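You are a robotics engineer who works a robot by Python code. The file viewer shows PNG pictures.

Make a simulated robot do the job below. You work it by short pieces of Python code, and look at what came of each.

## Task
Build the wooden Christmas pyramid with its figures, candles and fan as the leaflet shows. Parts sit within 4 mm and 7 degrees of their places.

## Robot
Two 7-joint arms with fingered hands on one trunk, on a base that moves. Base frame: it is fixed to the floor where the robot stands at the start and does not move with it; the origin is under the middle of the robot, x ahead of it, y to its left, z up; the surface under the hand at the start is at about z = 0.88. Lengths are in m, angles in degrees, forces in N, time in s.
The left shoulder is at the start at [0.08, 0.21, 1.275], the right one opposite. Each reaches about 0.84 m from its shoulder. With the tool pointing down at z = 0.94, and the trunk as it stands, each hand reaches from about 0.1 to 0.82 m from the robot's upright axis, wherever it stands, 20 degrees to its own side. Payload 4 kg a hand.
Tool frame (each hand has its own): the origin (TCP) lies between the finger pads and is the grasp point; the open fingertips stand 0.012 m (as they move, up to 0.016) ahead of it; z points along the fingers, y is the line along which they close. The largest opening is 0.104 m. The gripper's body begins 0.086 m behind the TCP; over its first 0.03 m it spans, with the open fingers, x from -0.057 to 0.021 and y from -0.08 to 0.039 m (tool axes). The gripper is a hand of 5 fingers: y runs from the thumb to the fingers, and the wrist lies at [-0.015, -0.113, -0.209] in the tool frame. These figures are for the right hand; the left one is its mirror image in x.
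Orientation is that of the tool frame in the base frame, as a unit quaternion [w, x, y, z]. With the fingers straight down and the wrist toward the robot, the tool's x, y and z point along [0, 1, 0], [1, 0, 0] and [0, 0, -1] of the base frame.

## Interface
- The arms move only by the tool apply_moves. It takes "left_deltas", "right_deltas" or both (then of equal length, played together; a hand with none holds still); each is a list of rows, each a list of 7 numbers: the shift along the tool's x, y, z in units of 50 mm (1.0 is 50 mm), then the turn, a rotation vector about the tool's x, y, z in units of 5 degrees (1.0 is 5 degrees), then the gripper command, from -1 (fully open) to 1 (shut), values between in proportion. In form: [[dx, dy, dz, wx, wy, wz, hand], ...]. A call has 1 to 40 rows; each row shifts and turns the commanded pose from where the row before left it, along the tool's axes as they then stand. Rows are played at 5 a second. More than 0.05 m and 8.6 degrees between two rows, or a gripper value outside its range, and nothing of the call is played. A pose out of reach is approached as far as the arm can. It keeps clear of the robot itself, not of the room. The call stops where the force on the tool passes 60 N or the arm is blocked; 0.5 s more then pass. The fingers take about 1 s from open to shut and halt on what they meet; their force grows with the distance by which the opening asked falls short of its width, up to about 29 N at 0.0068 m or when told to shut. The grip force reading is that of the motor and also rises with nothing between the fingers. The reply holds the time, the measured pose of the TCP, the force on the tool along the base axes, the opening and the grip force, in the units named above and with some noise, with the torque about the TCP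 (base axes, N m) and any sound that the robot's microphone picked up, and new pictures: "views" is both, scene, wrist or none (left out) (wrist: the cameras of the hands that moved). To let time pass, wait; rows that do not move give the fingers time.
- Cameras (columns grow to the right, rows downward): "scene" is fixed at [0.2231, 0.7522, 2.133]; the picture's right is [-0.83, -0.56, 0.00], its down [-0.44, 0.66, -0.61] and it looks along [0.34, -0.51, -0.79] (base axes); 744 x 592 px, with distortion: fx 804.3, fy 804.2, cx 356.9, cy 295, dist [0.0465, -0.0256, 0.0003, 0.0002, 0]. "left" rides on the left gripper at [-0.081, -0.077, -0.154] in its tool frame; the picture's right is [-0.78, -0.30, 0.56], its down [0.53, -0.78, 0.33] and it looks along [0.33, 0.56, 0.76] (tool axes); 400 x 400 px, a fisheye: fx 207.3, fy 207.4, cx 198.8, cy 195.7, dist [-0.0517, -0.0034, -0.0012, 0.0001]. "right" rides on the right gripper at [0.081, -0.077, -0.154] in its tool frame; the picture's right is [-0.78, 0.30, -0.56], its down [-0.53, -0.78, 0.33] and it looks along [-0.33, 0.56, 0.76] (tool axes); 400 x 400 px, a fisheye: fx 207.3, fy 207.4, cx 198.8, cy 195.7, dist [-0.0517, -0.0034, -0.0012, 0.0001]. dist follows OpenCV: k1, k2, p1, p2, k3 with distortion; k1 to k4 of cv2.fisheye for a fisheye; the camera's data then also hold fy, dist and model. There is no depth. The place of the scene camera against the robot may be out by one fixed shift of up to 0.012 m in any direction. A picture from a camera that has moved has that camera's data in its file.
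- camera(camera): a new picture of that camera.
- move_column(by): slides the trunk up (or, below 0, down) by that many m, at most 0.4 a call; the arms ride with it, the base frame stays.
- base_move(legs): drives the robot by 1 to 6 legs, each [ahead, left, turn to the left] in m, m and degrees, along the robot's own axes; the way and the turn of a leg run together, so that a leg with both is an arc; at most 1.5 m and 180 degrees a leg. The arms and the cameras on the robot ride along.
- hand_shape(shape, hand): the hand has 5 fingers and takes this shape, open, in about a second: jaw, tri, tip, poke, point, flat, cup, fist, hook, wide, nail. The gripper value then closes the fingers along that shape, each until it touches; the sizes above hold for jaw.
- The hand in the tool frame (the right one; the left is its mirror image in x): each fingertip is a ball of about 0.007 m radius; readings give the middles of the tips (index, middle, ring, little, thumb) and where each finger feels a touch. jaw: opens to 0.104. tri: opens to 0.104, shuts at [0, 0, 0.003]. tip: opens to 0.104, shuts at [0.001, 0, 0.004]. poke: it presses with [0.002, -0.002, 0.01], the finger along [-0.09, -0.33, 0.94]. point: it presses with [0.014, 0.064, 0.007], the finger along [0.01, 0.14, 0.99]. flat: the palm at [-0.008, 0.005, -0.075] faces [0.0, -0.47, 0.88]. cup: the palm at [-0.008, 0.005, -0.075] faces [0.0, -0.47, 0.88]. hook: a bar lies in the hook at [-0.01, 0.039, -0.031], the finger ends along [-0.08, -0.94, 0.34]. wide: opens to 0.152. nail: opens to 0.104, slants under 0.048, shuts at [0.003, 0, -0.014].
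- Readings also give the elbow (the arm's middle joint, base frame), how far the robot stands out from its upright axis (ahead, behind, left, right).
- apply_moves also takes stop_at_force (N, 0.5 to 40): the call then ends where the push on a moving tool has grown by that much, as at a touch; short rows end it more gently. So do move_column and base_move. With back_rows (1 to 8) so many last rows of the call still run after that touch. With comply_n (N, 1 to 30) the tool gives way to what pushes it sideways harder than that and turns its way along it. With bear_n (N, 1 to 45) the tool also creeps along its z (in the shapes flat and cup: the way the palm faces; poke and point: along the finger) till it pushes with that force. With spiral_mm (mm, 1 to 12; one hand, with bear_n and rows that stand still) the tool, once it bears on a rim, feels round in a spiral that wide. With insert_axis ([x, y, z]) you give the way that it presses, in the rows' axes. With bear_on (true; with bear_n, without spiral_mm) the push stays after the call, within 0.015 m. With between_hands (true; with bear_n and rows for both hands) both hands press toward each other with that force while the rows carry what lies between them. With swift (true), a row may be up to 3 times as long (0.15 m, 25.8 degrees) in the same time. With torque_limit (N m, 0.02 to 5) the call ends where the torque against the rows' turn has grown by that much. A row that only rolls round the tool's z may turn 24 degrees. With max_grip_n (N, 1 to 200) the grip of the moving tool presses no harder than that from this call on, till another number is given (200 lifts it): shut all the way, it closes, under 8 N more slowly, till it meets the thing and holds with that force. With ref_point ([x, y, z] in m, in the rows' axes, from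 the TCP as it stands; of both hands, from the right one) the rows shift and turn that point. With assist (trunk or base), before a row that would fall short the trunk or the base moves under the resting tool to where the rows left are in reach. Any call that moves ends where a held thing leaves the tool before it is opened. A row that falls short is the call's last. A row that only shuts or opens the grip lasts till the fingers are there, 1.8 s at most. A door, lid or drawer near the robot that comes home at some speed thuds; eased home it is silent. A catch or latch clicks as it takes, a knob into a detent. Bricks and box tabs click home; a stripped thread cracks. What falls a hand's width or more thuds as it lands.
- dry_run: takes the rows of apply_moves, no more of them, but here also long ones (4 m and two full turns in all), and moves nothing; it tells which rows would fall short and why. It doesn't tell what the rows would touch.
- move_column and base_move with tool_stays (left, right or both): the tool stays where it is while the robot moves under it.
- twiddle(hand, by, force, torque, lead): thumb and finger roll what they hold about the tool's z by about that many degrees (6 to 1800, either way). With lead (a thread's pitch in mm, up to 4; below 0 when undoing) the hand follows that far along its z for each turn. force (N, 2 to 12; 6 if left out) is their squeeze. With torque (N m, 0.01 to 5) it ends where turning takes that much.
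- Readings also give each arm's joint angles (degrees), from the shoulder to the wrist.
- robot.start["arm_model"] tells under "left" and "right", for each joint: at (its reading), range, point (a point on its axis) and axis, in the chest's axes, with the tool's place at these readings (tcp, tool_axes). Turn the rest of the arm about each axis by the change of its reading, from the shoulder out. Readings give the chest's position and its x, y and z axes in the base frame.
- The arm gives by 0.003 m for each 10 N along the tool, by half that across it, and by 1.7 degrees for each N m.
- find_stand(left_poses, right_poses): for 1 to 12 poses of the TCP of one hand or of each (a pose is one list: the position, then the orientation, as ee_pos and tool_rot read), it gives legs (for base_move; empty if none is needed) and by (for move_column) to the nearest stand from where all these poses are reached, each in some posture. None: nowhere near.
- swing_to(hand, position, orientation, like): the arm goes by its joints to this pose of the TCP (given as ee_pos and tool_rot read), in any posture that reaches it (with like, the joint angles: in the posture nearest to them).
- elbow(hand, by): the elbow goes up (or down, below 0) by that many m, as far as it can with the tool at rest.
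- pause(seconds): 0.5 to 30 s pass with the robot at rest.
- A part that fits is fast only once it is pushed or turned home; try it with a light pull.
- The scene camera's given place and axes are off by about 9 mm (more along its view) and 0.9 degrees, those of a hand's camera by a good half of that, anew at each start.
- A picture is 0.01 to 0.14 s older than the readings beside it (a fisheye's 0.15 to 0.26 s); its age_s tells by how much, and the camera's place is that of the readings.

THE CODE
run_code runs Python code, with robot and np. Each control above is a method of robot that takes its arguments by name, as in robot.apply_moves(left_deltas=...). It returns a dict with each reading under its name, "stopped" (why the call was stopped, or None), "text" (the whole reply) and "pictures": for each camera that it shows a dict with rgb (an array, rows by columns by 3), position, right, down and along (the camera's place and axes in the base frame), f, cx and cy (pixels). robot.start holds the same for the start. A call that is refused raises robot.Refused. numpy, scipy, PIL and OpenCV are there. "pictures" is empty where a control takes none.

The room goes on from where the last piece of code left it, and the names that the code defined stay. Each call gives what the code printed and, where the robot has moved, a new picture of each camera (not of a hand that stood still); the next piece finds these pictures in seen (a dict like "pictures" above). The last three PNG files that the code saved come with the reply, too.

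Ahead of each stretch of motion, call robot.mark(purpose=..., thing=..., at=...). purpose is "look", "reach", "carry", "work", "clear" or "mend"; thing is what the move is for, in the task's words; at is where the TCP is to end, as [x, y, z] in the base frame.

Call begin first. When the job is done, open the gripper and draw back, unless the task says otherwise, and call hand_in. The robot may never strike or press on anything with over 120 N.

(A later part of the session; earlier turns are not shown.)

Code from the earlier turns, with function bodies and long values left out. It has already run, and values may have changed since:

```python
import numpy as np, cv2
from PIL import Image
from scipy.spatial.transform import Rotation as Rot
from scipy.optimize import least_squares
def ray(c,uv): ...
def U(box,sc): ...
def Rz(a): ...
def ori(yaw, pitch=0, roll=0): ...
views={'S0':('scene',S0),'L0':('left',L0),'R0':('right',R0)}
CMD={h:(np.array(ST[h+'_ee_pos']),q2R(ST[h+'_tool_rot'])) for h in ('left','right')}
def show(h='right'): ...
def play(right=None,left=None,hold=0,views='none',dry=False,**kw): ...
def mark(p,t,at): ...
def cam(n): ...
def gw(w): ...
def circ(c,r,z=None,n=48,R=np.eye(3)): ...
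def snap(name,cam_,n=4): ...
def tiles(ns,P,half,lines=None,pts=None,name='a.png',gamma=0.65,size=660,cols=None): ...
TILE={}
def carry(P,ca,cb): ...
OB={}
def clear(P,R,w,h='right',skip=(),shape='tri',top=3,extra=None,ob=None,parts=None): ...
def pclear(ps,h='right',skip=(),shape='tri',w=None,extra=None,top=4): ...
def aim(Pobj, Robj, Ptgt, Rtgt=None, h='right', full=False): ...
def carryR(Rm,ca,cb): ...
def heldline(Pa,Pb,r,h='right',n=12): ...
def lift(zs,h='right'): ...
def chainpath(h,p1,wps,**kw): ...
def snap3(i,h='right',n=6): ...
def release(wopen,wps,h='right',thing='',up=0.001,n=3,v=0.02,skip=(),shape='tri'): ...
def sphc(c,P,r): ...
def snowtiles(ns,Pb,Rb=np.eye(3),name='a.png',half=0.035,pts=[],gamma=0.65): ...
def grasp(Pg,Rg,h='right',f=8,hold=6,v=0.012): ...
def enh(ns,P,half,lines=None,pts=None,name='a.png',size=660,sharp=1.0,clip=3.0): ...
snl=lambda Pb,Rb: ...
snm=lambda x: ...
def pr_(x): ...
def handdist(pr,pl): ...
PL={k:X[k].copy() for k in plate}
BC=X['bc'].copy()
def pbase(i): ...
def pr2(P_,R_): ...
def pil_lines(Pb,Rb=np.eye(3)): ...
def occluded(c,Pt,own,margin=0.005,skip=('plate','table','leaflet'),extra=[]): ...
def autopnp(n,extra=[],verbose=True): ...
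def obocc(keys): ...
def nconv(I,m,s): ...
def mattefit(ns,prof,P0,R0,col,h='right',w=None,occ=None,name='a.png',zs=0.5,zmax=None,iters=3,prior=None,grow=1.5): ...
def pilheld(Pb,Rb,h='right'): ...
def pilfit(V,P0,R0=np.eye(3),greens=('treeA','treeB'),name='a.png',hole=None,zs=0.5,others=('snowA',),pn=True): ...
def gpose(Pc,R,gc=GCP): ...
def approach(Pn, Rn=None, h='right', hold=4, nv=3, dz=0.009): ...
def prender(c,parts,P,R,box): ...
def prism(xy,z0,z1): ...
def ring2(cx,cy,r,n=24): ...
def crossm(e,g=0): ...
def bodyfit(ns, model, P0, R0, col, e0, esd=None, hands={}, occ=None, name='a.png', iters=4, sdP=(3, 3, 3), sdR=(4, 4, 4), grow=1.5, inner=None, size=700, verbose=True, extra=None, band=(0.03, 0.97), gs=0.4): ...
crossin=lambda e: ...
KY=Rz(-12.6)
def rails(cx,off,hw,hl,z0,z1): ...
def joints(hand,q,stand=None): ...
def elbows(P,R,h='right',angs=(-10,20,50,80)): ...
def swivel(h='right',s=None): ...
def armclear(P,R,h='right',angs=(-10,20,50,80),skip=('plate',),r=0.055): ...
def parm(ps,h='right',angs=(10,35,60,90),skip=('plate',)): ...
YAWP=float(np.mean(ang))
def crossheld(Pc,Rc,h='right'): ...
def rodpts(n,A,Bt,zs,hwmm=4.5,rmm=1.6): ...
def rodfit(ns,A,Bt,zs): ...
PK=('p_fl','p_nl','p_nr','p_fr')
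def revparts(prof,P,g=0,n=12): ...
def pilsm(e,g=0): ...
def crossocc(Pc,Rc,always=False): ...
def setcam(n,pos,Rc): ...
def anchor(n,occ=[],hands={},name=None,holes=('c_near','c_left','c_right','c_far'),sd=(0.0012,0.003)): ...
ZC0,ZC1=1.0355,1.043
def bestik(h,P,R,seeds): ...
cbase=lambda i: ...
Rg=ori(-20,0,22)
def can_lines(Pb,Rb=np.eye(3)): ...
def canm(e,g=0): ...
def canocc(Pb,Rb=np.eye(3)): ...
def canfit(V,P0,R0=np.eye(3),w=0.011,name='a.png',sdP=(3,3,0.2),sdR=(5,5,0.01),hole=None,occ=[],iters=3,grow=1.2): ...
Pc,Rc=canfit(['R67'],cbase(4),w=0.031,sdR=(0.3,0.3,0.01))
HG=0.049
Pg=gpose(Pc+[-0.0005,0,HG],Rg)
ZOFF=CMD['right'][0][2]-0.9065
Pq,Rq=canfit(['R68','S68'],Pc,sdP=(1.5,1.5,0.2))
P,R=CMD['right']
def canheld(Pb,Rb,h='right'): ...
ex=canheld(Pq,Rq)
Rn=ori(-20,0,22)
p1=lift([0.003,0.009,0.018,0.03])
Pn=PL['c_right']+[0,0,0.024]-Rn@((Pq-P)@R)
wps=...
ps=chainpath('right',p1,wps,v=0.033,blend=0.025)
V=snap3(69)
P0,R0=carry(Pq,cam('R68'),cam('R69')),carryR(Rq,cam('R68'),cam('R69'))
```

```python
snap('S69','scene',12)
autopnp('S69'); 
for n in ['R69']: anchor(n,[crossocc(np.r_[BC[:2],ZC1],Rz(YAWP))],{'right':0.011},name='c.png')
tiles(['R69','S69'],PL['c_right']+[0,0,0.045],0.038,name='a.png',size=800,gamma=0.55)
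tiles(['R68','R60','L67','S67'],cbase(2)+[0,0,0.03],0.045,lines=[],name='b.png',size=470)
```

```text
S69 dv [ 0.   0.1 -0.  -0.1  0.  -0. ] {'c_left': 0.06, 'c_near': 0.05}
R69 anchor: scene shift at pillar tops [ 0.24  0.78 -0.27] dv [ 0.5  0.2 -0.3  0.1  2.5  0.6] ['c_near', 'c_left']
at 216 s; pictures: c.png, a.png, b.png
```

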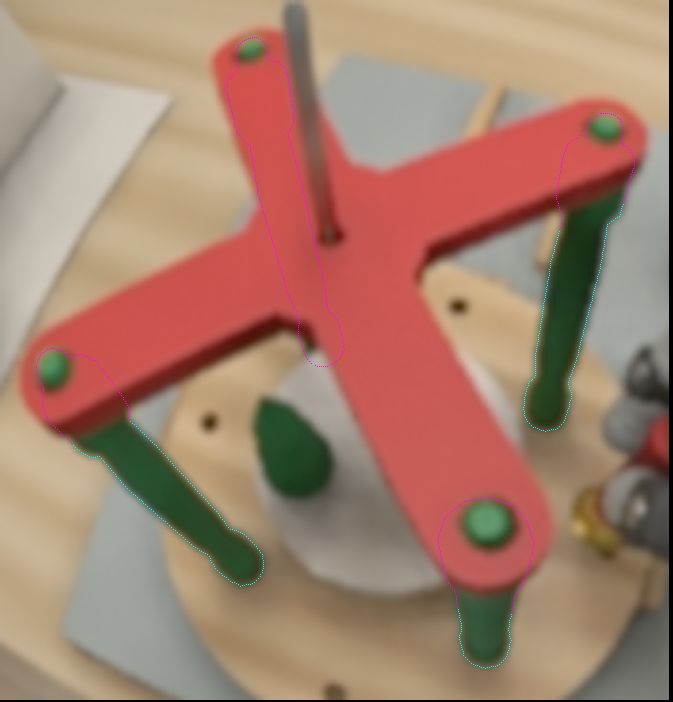

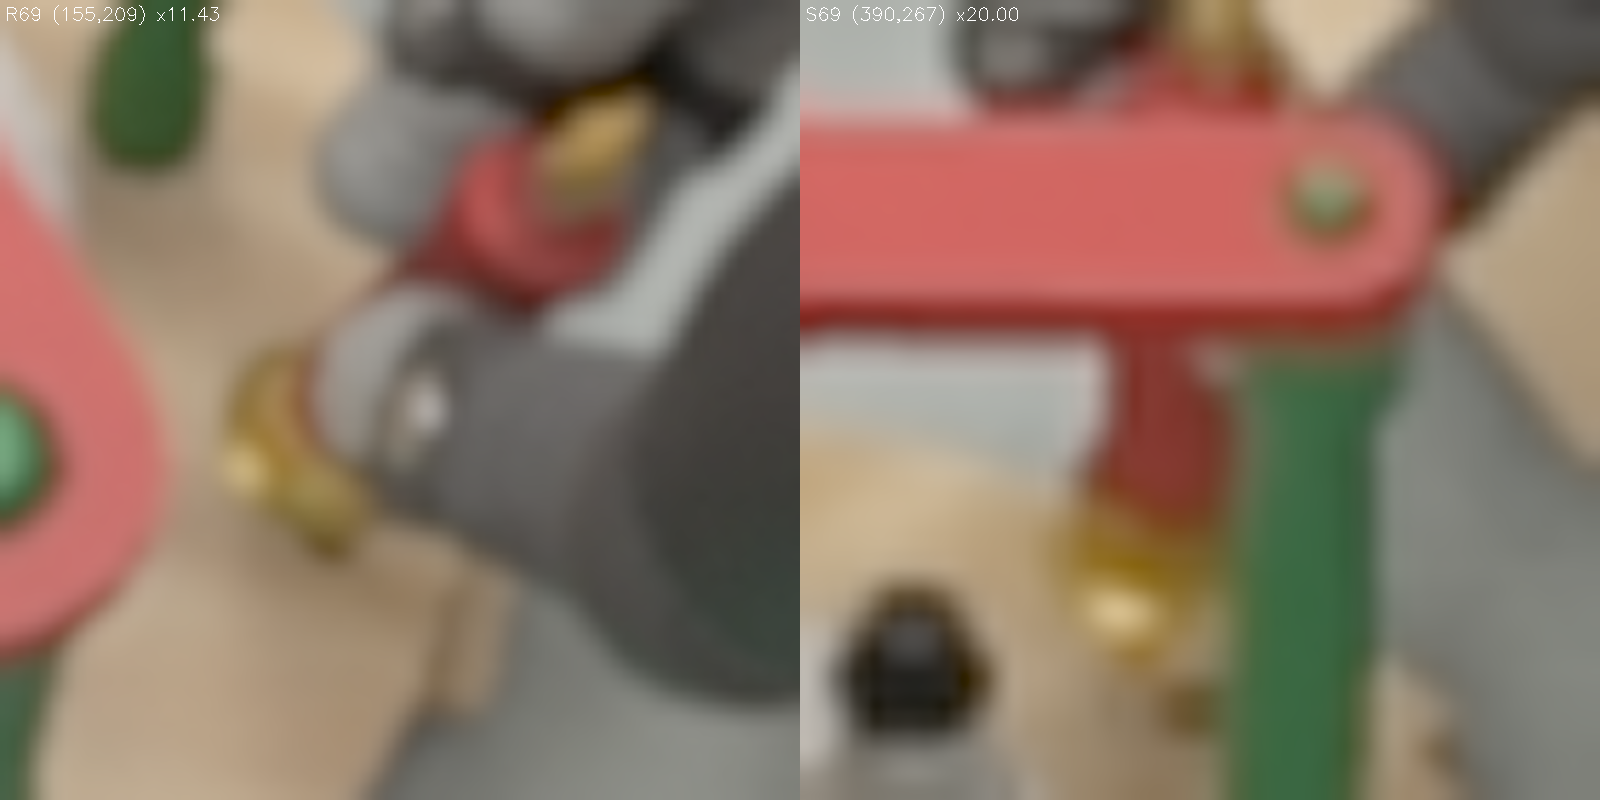

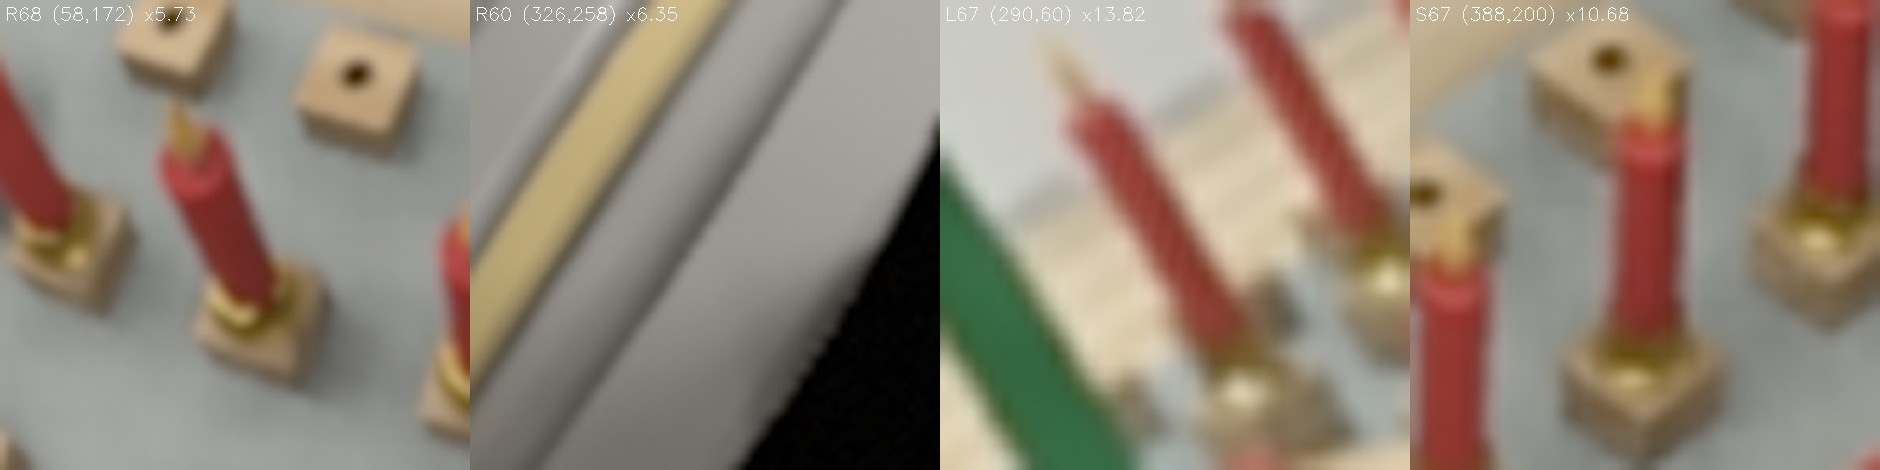

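```python
def featfit(obs,P0,R0,zs=0.3,sdP=6,sdR=12,verbose=True,ext0=(),extsd=()):
    # obs: (view,'ring',uv,(r,z),sig) | (view,'side',uv,r,sig) | (view,'pt',uv,z or xyz,sig); sig mm; r may be a callable of extras
    def un(x): return P0+x[:3]*1e-3,Rot.from_rotvec(np.radians([x[3],x[4],0])).as_matrix()@R0
    rays=[(cam(o[0])['position'],ray(cam(o[0]),o[2])) for o in obs]
    def f(x):
        P,R=un(x); a=R[:,2]; r=[]; e=np.array(ext0)+x[5:]*1e-3
        for (n,kind,uv,par,sg),(c0,d) in zip(obs,rays):
            par=par(e) if callable(par) else par
            if kind=='ring':
                C=P+a*par[1]; th=np.linspace(0,2*np.pi,360); Q=C+par[0]*(np.outer(np.cos(th),R[:,0])+np.outer(np.sin(th),R[:,1]))
                H=c0+d*((C-c0)@a)/(d@a); r.append(np.sign(np.linalg.norm(H-C)-par[0])*np.linalg.norm(np.cross(Q-c0,d),axis=1).min()*1e3/sg)
            elif kind=='side': nn=np.cross(d,a); r.append((abs((P-c0)@nn)/np.linalg.norm(nn)-par)*1e3/sg)
            else:
                Q=P+(a*par if np.isscalar(par) else R@par); v=Q-c0; v=v-d*(v@d); u1=np.cross(d,[0,0,1]); u1/=np.linalg.norm(u1); r+=[v@u1*1e3/sg,v@np.cross(d,u1)*1e3/sg]
        return np.r_[r,x[:2]/sdP,x[2]/zs,x[3:5]/sdR,x[5:]/np.array(extsd)]
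    s=least_squares(f,np.zeros(5+len(ext0)),diff_step=None,jac=lambda x:np.stack([(f(x+0.05*e_)-f(x-0.05*e_))/0.1 for e_ in np.eye(len(x))],1),loss='soft_l1'); P,R=un(s.x)
    if verbose: print('feat shift',s.x[:3].round(2),'tilt',np.degrees(np.arcsin(R[:2,2])).round(2),'ext',(np.array(ext0)*1e3+s.x[5:]).round(2),'sd',np.sqrt(np.diag(np.linalg.inv(s.jac.T@s.jac))).round(2),'res',s.fun[:-5-len(ext0)].round(1))
    return P,R
T=TILE
TR=U((155,209),800/70); TS=U((390,267),20)
ob=[('R69','ring',TR(*p),lambda e:(e[0],0.0015),0.6) for p in [(290,348),(255,362),(232,395),(224,440),(226,475),(250,503),(372,518)]]
ob+=[('R69','ring',TR(*p),(0.0064,0.0595),0.4) for p in [(458,200),(480,150),(622,225),(520,132)]]
ob+=[('R69','side',TR(*p),0.0064,0.4) for p in [(398,275),(440,222),(560,305),(600,265)]]
ob+=[('R69','pt',TR(648,82),lambda e:e[1],0.7)]
ob+=[('S69','side',TS(*p),0.0064,0.4) for p in [(312,380),(434,450)]]+[('S69','ring',TS(257,570),lambda e:(e[0],0.0015),0.6),('S69','ring',TS(300,632),lambda e:(e[0],0.001),0.8),('S69','side',TS(418,30),0.0,0.6)]
P0=carry(Pq,cam('R68'),cam('R69')); P0[2]=CMD['right'][0][2]-ZOFF
Pf,Rf=featfit(ob,P0,np.eye(3),zs=0.5,ext0=(0.0105,0.076),extsd=(1,2))
print('base-hole',(Pf-PL['c_right'])*1000)
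def can_lines(Pb,Rb=np.eye(3)): return [circ(Pb+Rb[:,2]*z,r_,R=Rb) for r_,z in ((0.0105,0.001),(0.0064,0.06),(0.0007,0.076),(0.003,-0.010))]
tiles(['R69','S69'],PL['c_right']+[0,0,0.045],0.045,name='a.png',size=800,gamma=0.55,lines=can_lines(Pf,Rf)+[circ(PL['c_right'],0.003)])
```

```text
feat shift [1.98 4.79 0.41] tilt [ 2.93 -9.32] ext [10.46 79.63] sd [0.37 0.57 0.66 0.78 0.73 0.55 2.03] res [ 0.5  0.7  0.1 -0.2  1.   0.1 -2.5  2.4  1.4  0.8  1.  -2.4 -1.8  0.1 -0.   0.8  0.8 -1.7 -0.5 -1.7  0.1  1.4]
base-hole [ 1.9548  4.8616 24.3834]
at 216 s; pictures: a.png
```

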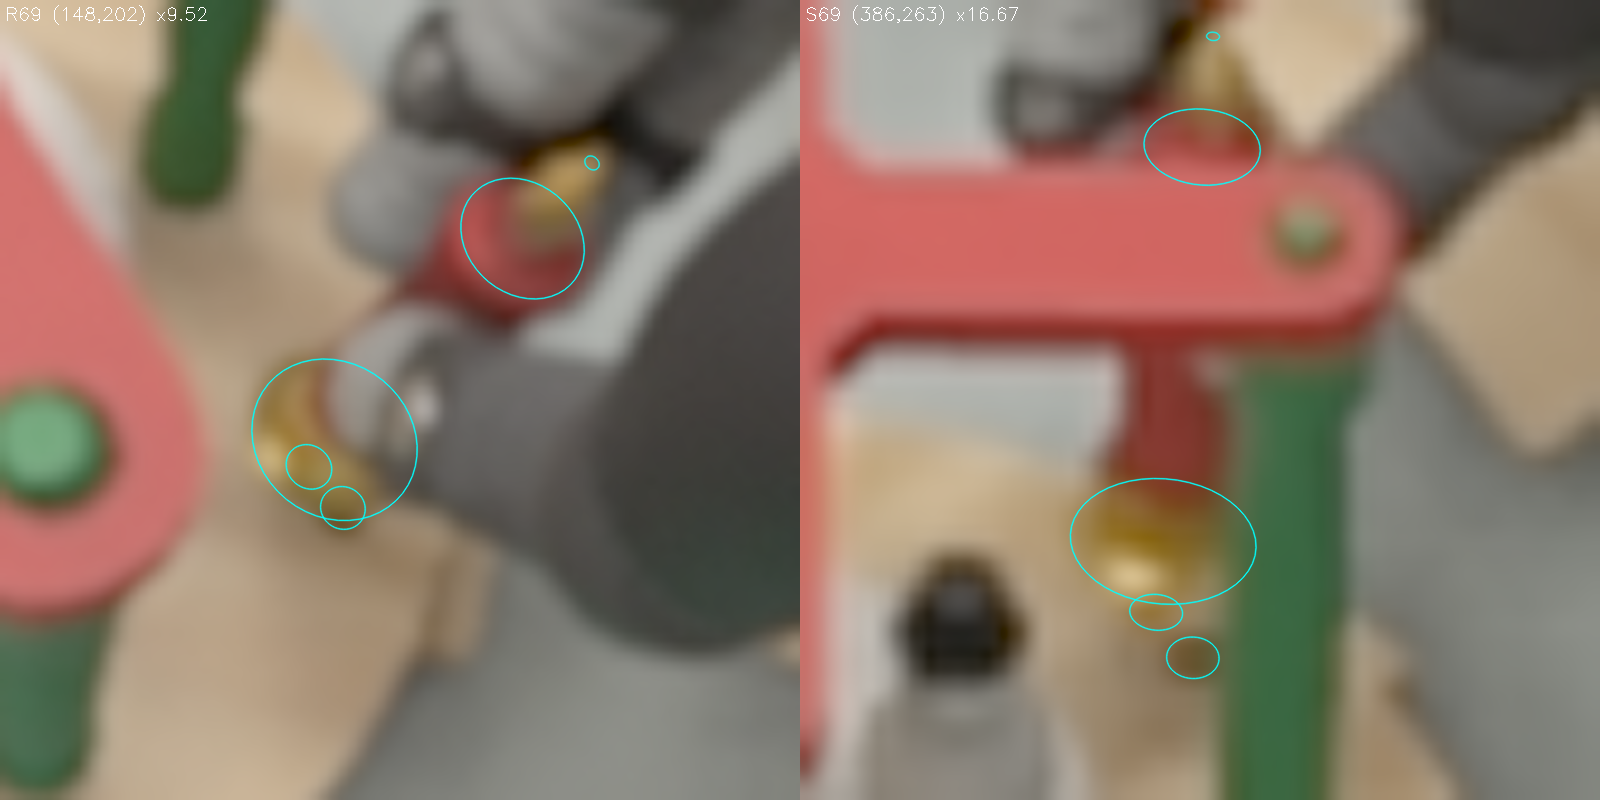

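```python
def canm2(e,g=0): return revparts([(e[0],z) for z in (0.008,0.025,0.042,e[1])],np.zeros(3),g,n=16)
for i in (2,):
    Pk,Rk,ek=bodyfit(['R68','R67','L67','S67','R53','R44'],canm2,cbase(i)+[0,0.001,0],np.eye(3),'red',[0.0064,0.061],esd=[1,3],occ=[canocc(cbase(i)),obocc(['can1','can3'])],sdP=(2,2,0.05),sdR=(0.3,0.3,0.01),name='b.png',size=320,gs=0.15)
ob=[('R69','ring',TR(*p),lambda e:(e[0],0.0015),0.6) for p in [(290,348),(255,362),(232,395),(224,440),(226,475),(250,503)]]
ob+=[('R69','ring',TR(*p),(ek[0],ek[1]),0.4) for p in [(458,200),(480,150),(622,225),(520,132)]]
ob+=[('R69','side',TR(*p),ek[0],0.4) for p in [(398,275),(440,222),(560,305),(600,265)]]
ob+=[('R69','pt',TR(648,82),lambda e:e[1],0.7)]
ob+=[('S69','side',TS(*p),ek[0],0.4) for p in [(312,380),(434,450)]]+[('S69','ring',TS(257,570),lambda e:(e[0],0.0015),0.6),('S69','ring',TS(300,632),lambda e:(e[0],0.001),0.8),('S69','side',TS(418,30),0.0,0.6)]
Pf,Rf=featfit(ob,P0,np.eye(3),zs=1,ext0=(0.0105,0.079),extsd=(1,2))
print('base-hole',(Pf-PL['c_right'])*1000)
tiles(['R69','S69'],PL['c_right']+[0,0,0.045],0.045,name='a.png',size=700,gamma=0.55,lines=can_lines(Pf,Rf)+[circ(PL['c_right'],0.003),circ(Pf+Rf[:,2]*ek[1],ek[0],R=Rf)])
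```

```text
fit P [ 0.7786 -0.2173  0.9065] shift [-0.35  0.61  0.  ] tilt [-0.04  0.25] yaw 0.0 e [ 6.51 60.61] g [ 0.01 -0.04 -0.19 -0.06  0.09  0.19] sd [0.2  0.18 0.05 0.21 0.22 0.01 0.1  0.39] cost 34.1
feat shift [1.69 3.86 0.77] tilt [ 2.51 -7.73] ext [11.26 81.42] sd [0.52 0.63 0.99 0.68 0.7  0.51 1.6 ] res [-0.   0.6  0.3  0.   0.9 -0.4  1.6  0.7  0.5  0.4 -2.1 -2.  -0.4 -0.2  0.2  0.5 -0.6 -2.2 -1.5  0.3  1. ]
base-hole [ 1.6638  3.9345 24.7373]
at 216 s; pictures: b.png, a.png
```

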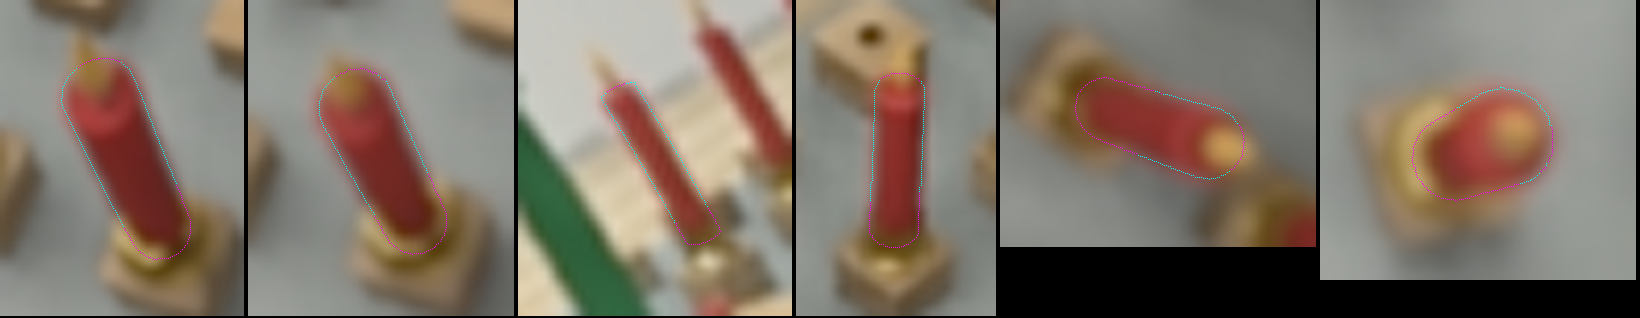

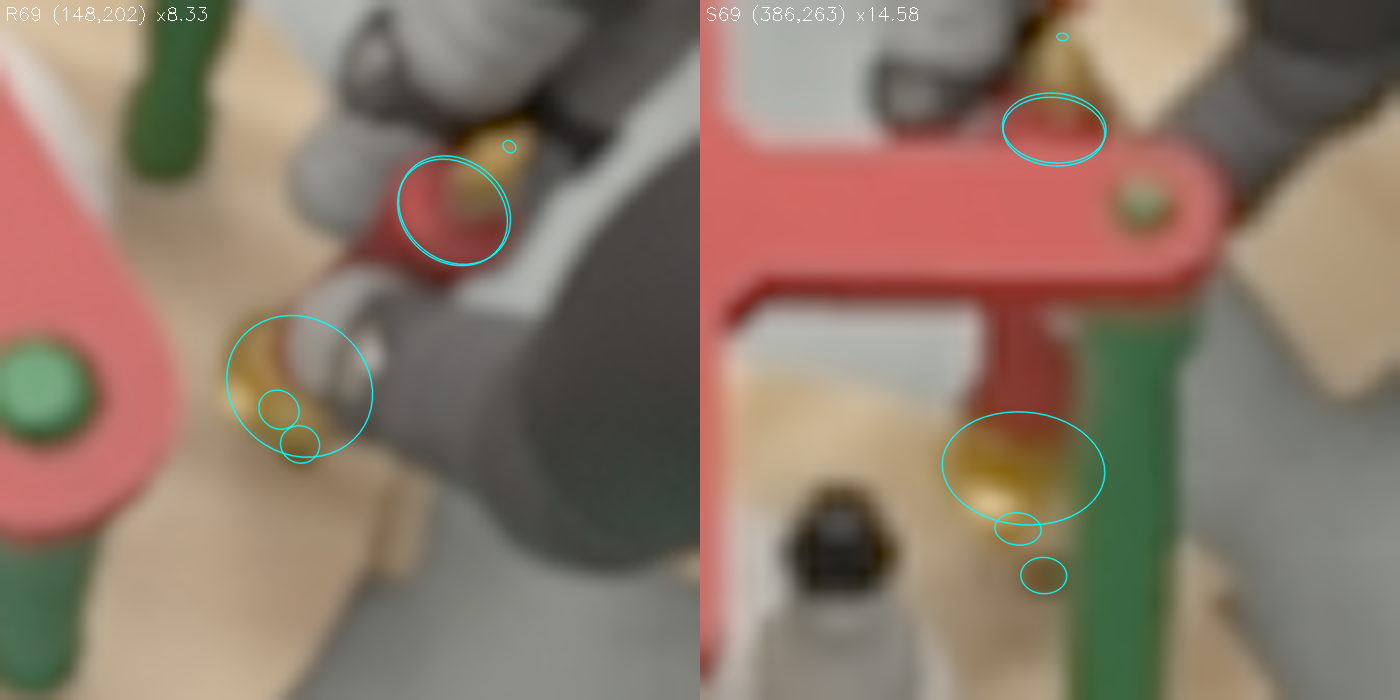

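```python
cand=[]
for n in views:
    if views[n][0]=='scene' or n.startswith('tmp'): continue
    c=cam(n)
    for i in (1,2,3,4):
        Q=cbase(i)+[0,0.001,0.004]; v=Q-c['position']; d=np.linalg.norm(v)
        if v@c['along']/d>0.6 and d<0.27 and int(''.join(ch for ch in n if ch.isdigit()) or 0)<69: cand.append((round(d,3),n,i,round(np.degrees(np.arcsin(-v[2]/d)))))
cand.sort(); print(cand[:24])
ims=[]
for d,n,i,el in cand[:10]:
    tiles([n],cbase(i)+[0,0.001,0.004],0.022,name='t.png',size=380,gamma=0.6,lines=[circ(cbase(i)+[0,0.001,0],0.011)]); ims.append(np.array(Image.open('t.png')))
while len(ims)<10: ims.append(ims[0]*0)
Image.fromarray(np.vstack([np.hstack(ims[:5]),np.hstack(ims[5:])])).save('a.png')
```

```text
[(np.float64(0.233), 'R12', 4, 58), (np.float64(0.233), 'R60', 1, 49), (np.float64(0.233), 'R61', 1, 49), (np.float64(0.238), 'R68', 3, 70), (np.float64(0.238), 'R68', 4, 70), (np.float64(0.249), 'R68', 2, 64), (np.float64(0.261), 'R12', 3, 49), (np.float64(0.264), 'R11', 4, 61), (np.float64(0.264), 'R59', 1, 55)]
at 216 s; pictures: t.png, a.png
```

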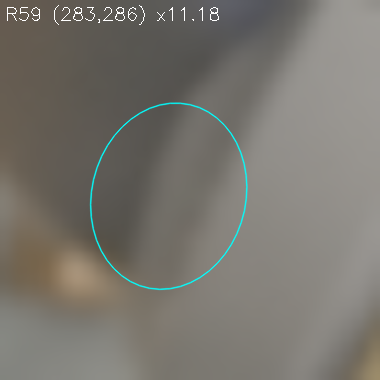

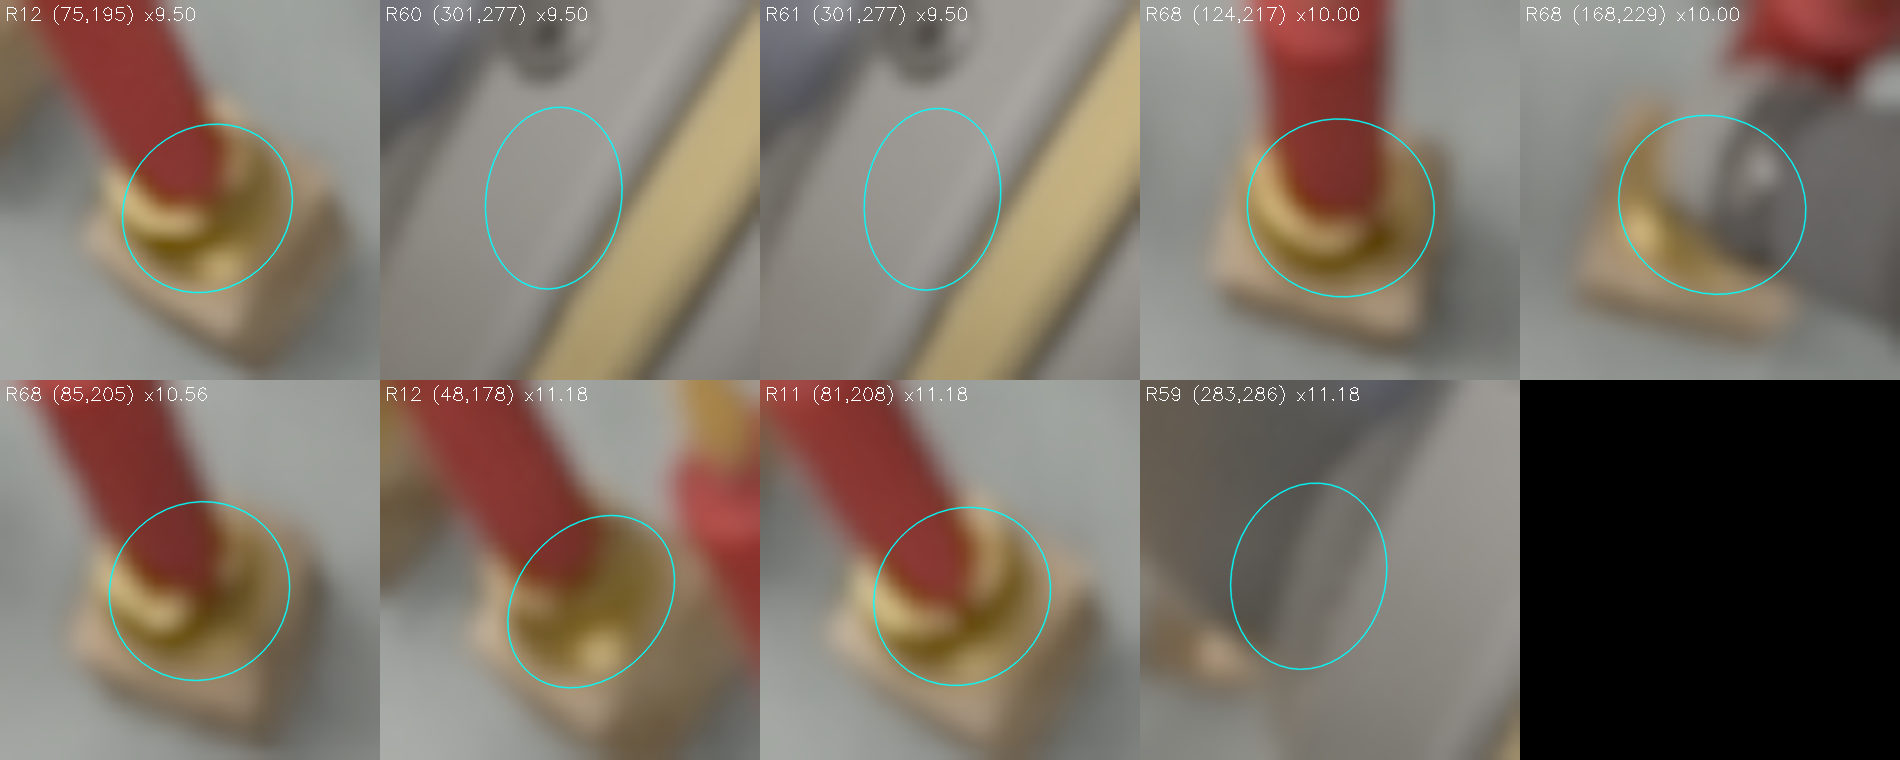

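```python
def goldm(e,g=0): return revparts([(e[0],0.0),(e[0],e[1])],np.zeros(3),g,n=20)
def can_lines(Pb,Rb=np.eye(3)): return [circ(Pb+Rb[:,2]*z,r_,R=Rb) for r_,z in ((0.009,0.0),(0.009,0.010),(0.0065,0.0606),(0.0007,0.080),(0.003,-0.010))]
ims=[]
for n,i in (('R12',4),('R68',3),('R68',2),('R11',4),('R44',2),('L67',2)):
    Pk,_,_=bodyfit([n],canm2,cbase(i)+[0,0.001,0],np.eye(3),'red',[0.0065,0.0606],occ=[canocc(cbase(i)),obocc(['can%d'%j for j in (1,2,3) if j!=i])],sdP=(2,2,0.05),sdR=(0.05,0.05,0.01),name=None,gs=0.15,verbose=False)
    tiles([n],Pk+[0,0,0.035],0.05,name='t.png',size=620,gamma=0.6,lines=can_lines(Pk)[:4]); ims.append(np.array(Image.open('t.png')))
Image.fromarray(np.vstack([np.hstack(ims[:3]),np.hstack(ims[3:])])).save('b.png')
ob=[('R69','ring',TR(*p),(0.009,0.010),0.5) for p in [(290,348),(255,362)]]+[('R69','side',TR(232,395),0.009,0.5)]+[('R69','ring',TR(*p),(0.009,0.0),0.5) for p in [(224,440),(226,475),(250,503),(285,520)]]
ob+=[('R69','ring',TR(*p),(ek[0],ek[1]),0.4) for p in [(458,200),(480,150),(622,225),(520,132)]]
ob+=[('R69','side',TR(*p),ek[0],0.4) for p in [(398,275),(440,222),(560,305),(600,265)]]
ob+=[('R69','pt',TR(648,82),lambda e:e[0],0.7)]
ob+=[('S69','side',TS(*p),ek[0],0.4) for p in [(312,380),(434,450)]]+[('S69','side',TS(262,560),0.009,0.6),('S69','ring',TS(300,632),(0.009,0.0),0.8),('S69','side',TS(418,30),0.0,0.6)]
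Pf,Rf=featfit(ob,P0,np.eye(3),zs=1,ext0=(0.079,),extsd=(2,))
print('base-hole',(Pf-PL['c_right'])*1000)
tiles(['R69','S69'],PL['c_right']+[0,0,0.045],0.045,name='a.png',size=700,gamma=0.55,lines=can_lines(Pf,Rf)+[circ(PL['c_right'],0.003)])
```

```text
feat shift [1.59 5.87 1.15] tilt [ 2.5 -9.6] ext [80.95] sd [0.46 0.4  1.14 0.6  0.64 1.61] res [-0.9  2.   1.2 -0.1  0.9 -0.2 -1.5  1.7  0.7  0.8  0.5 -3.5 -2.7  0.  -0.3  0.9  0.7 -1.8 -0.7 -0.6 -0.   0.7]
base-hole [ 1.5663  5.9486 25.1255]
at 216 s; pictures: t.png, b.png, a.png
```

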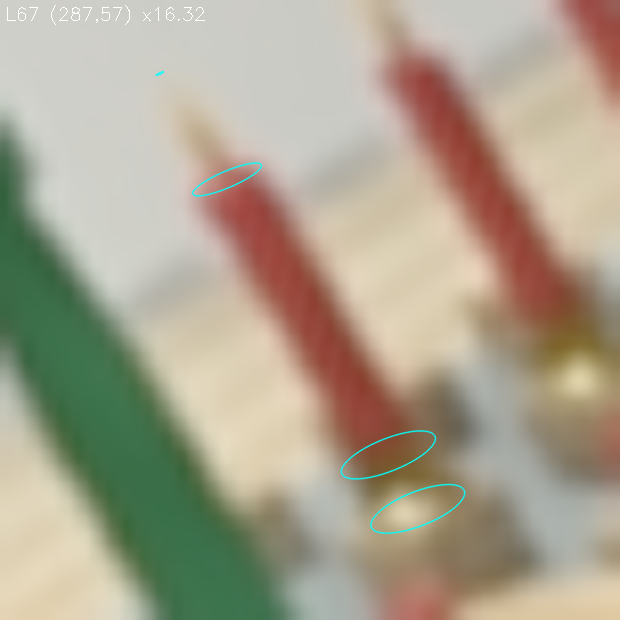

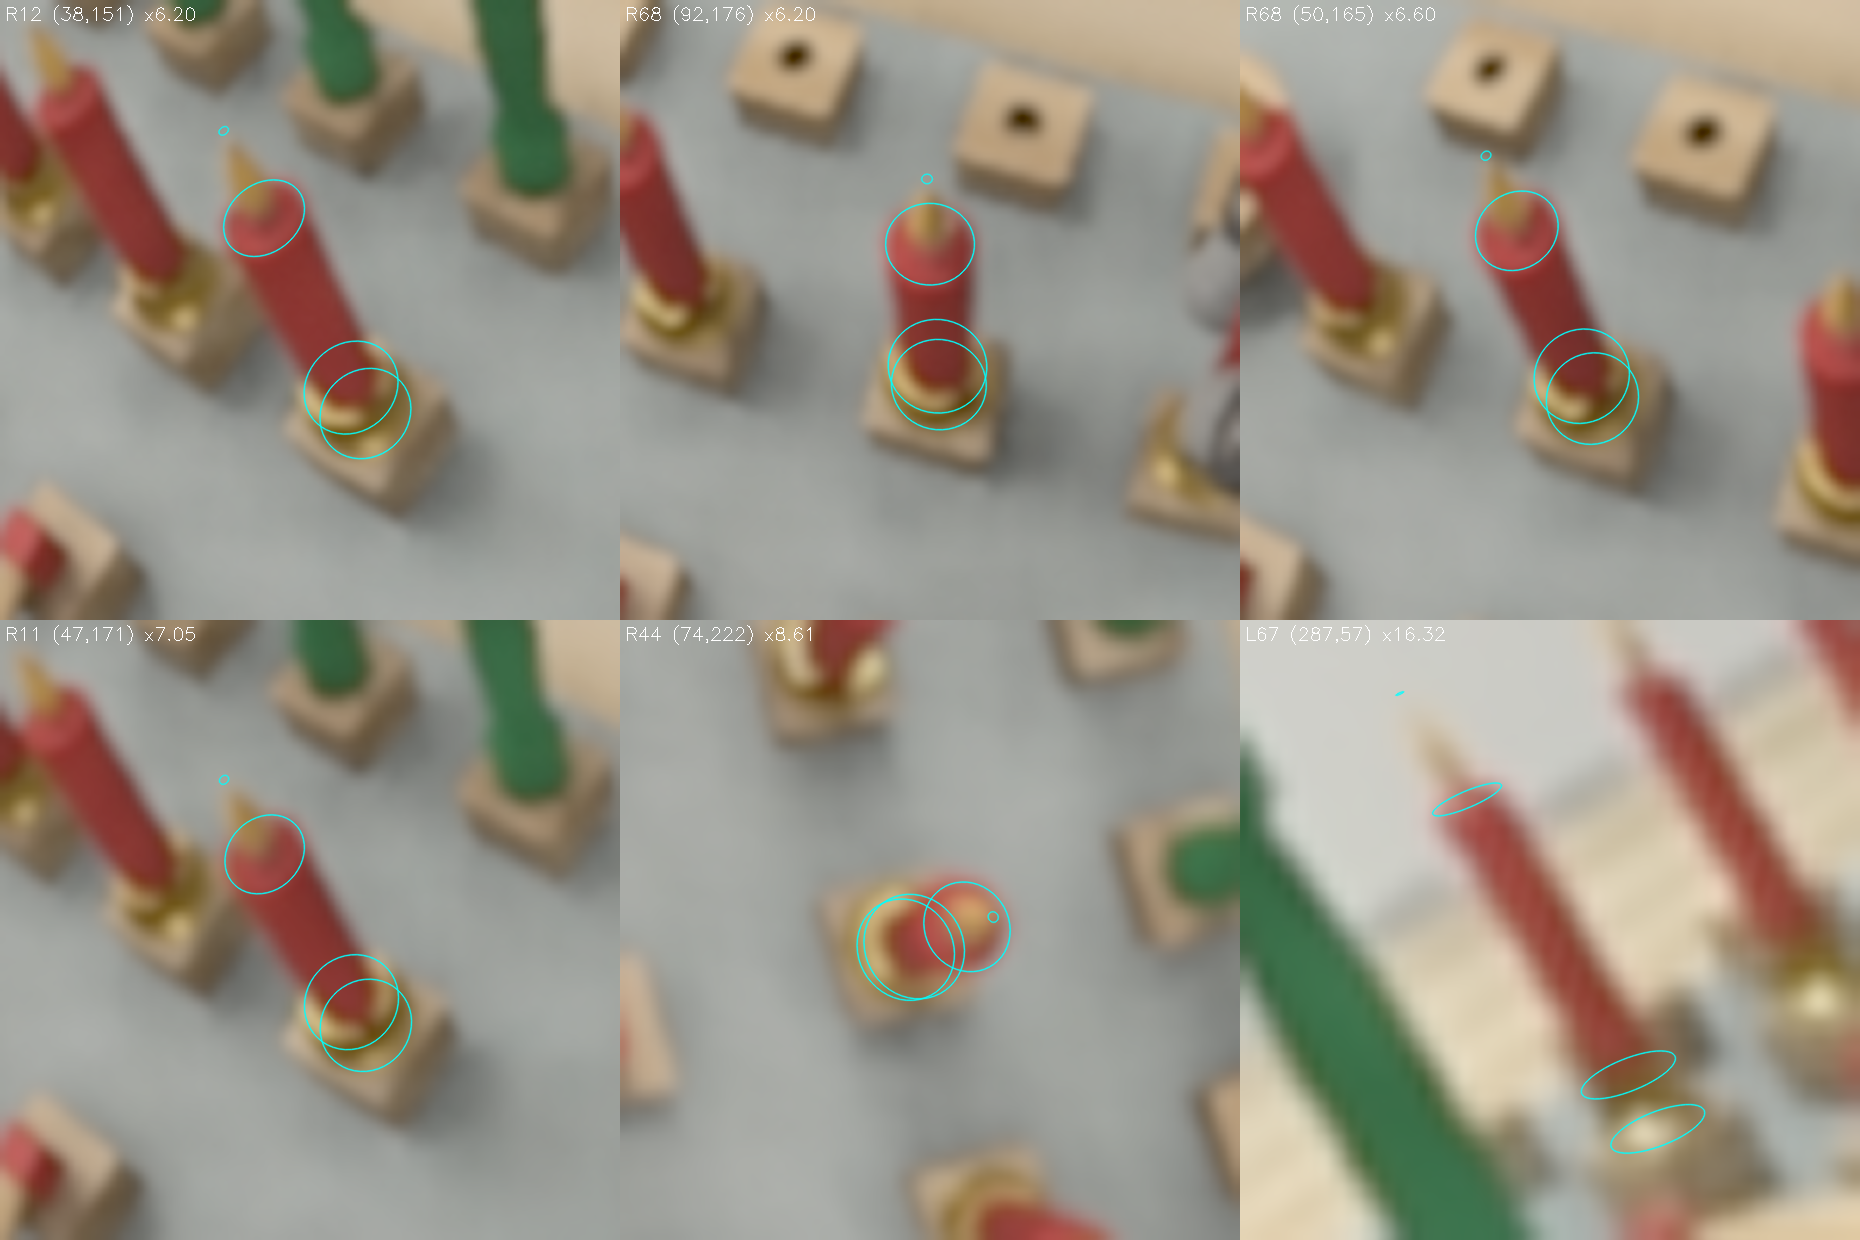

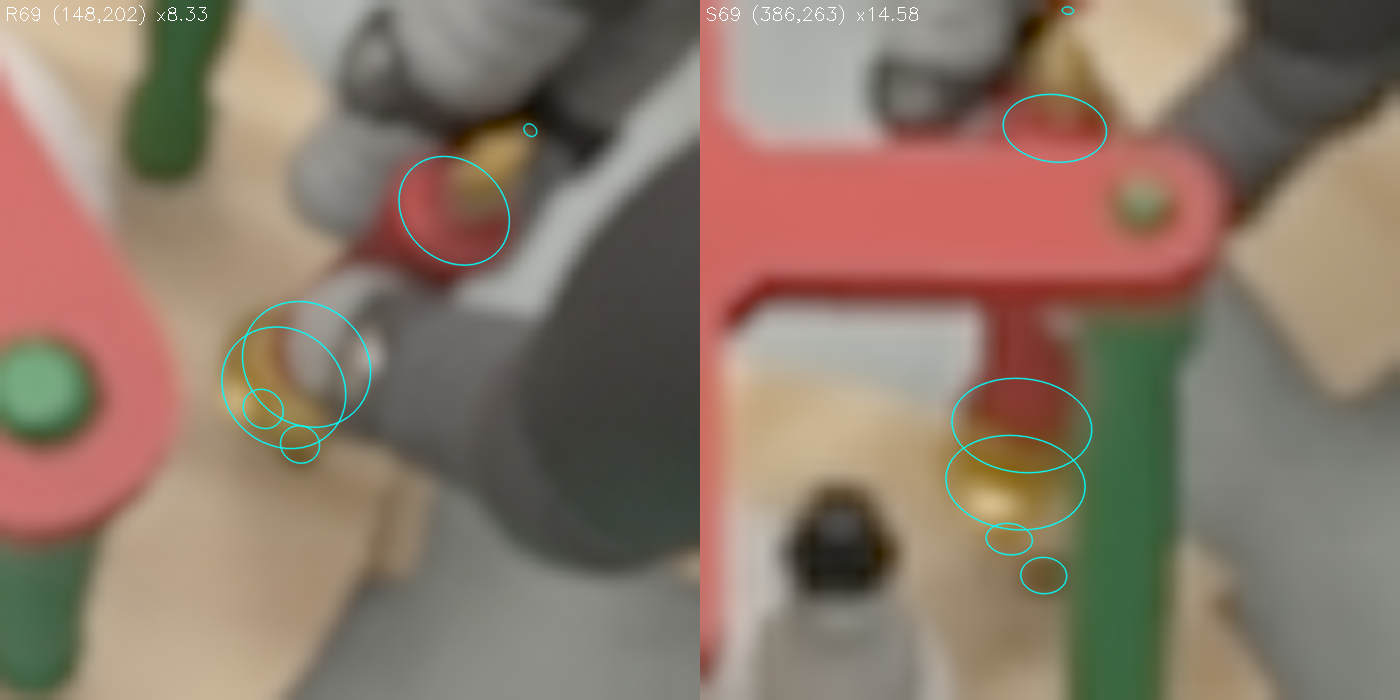

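```python
Pf[2]=P0[2]+0.0005
Pn,Rn=aim(Pf,Rf,PL['c_right']+[0,0,0.0145])
print(clear(Pn,Rn,0.008,top=4),clear(Pn-[0,0,0.0145],Rn,0.03,top=4))
approach(Pn,Rn,dz=0.005)
V=snap3(70,n=10)
autopnp('S70'); anchor('R70',[crossocc(np.r_[BC[:2],ZC1],Rz(YAWP))],{'right':0.011})
P1,R1=carry(Pf,cam('R69'),cam('R70')),carryR(Rf,cam('R69'),cam('R70')); print((P1-PL['c_right'])*1000,np.degrees(R1[:2,2]))
tiles(['R70','S70'],PL['c_right']+[0,0,0.04],0.045,name='a.png',size=800,gamma=0.55,lines=can_lines(P1,R1)+[circ(PL['c_right'],0.003)])
tiles(['R70','S70'],PL['c_right']+[0,0,0.04],0.045,name='b.png',size=800,gamma=0.55)
```

```text
[(14.5, 'p_nr', 'thumb'), (15.6, 'p_fr', 'index'), (16.3, 'cross', 'thumb'), (29.1, 'snowA', 'thumb')] [(11.2, 'p_nr', 'thumb'), (14.1, 'p_fr', 'index'), (18.8, 'cross', 'thumb'), (26.0, 'spindle', 'thumb')]
t 217.4 right P [ 0.6836 -0.0648  0.9721] err mm [-0.7 -1.5 -0.2] rot err [ 0.01 -0.    0.18] F [0.0, 0.4, 0.1] T [0.01, 0.02, -0.01] w 0.0054 gf 10.2 stopped None
fine right [ 0.6835 -0.0649  0.9721] vs cmd mm [-0.8 -1.6 -0.2] deg [ 0.04 -0.01  0.14]
S70 dv [ 0.   0.1 -0.  -0.1  0.  -0. ] {'c_left': 0.06, 'c_near': 0.05}
R70 anchor: scene shift at pillar tops [ 0.01 -0.35  1.14] dv [-1.3  0.6  0.6 -0.4  3.9  1.1] ['c_near']
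[-0.6004 -0.6147 12.8538] [-0.0021  0.0068]
at 217 s; pictures: scene, right, a.png, b.png
```

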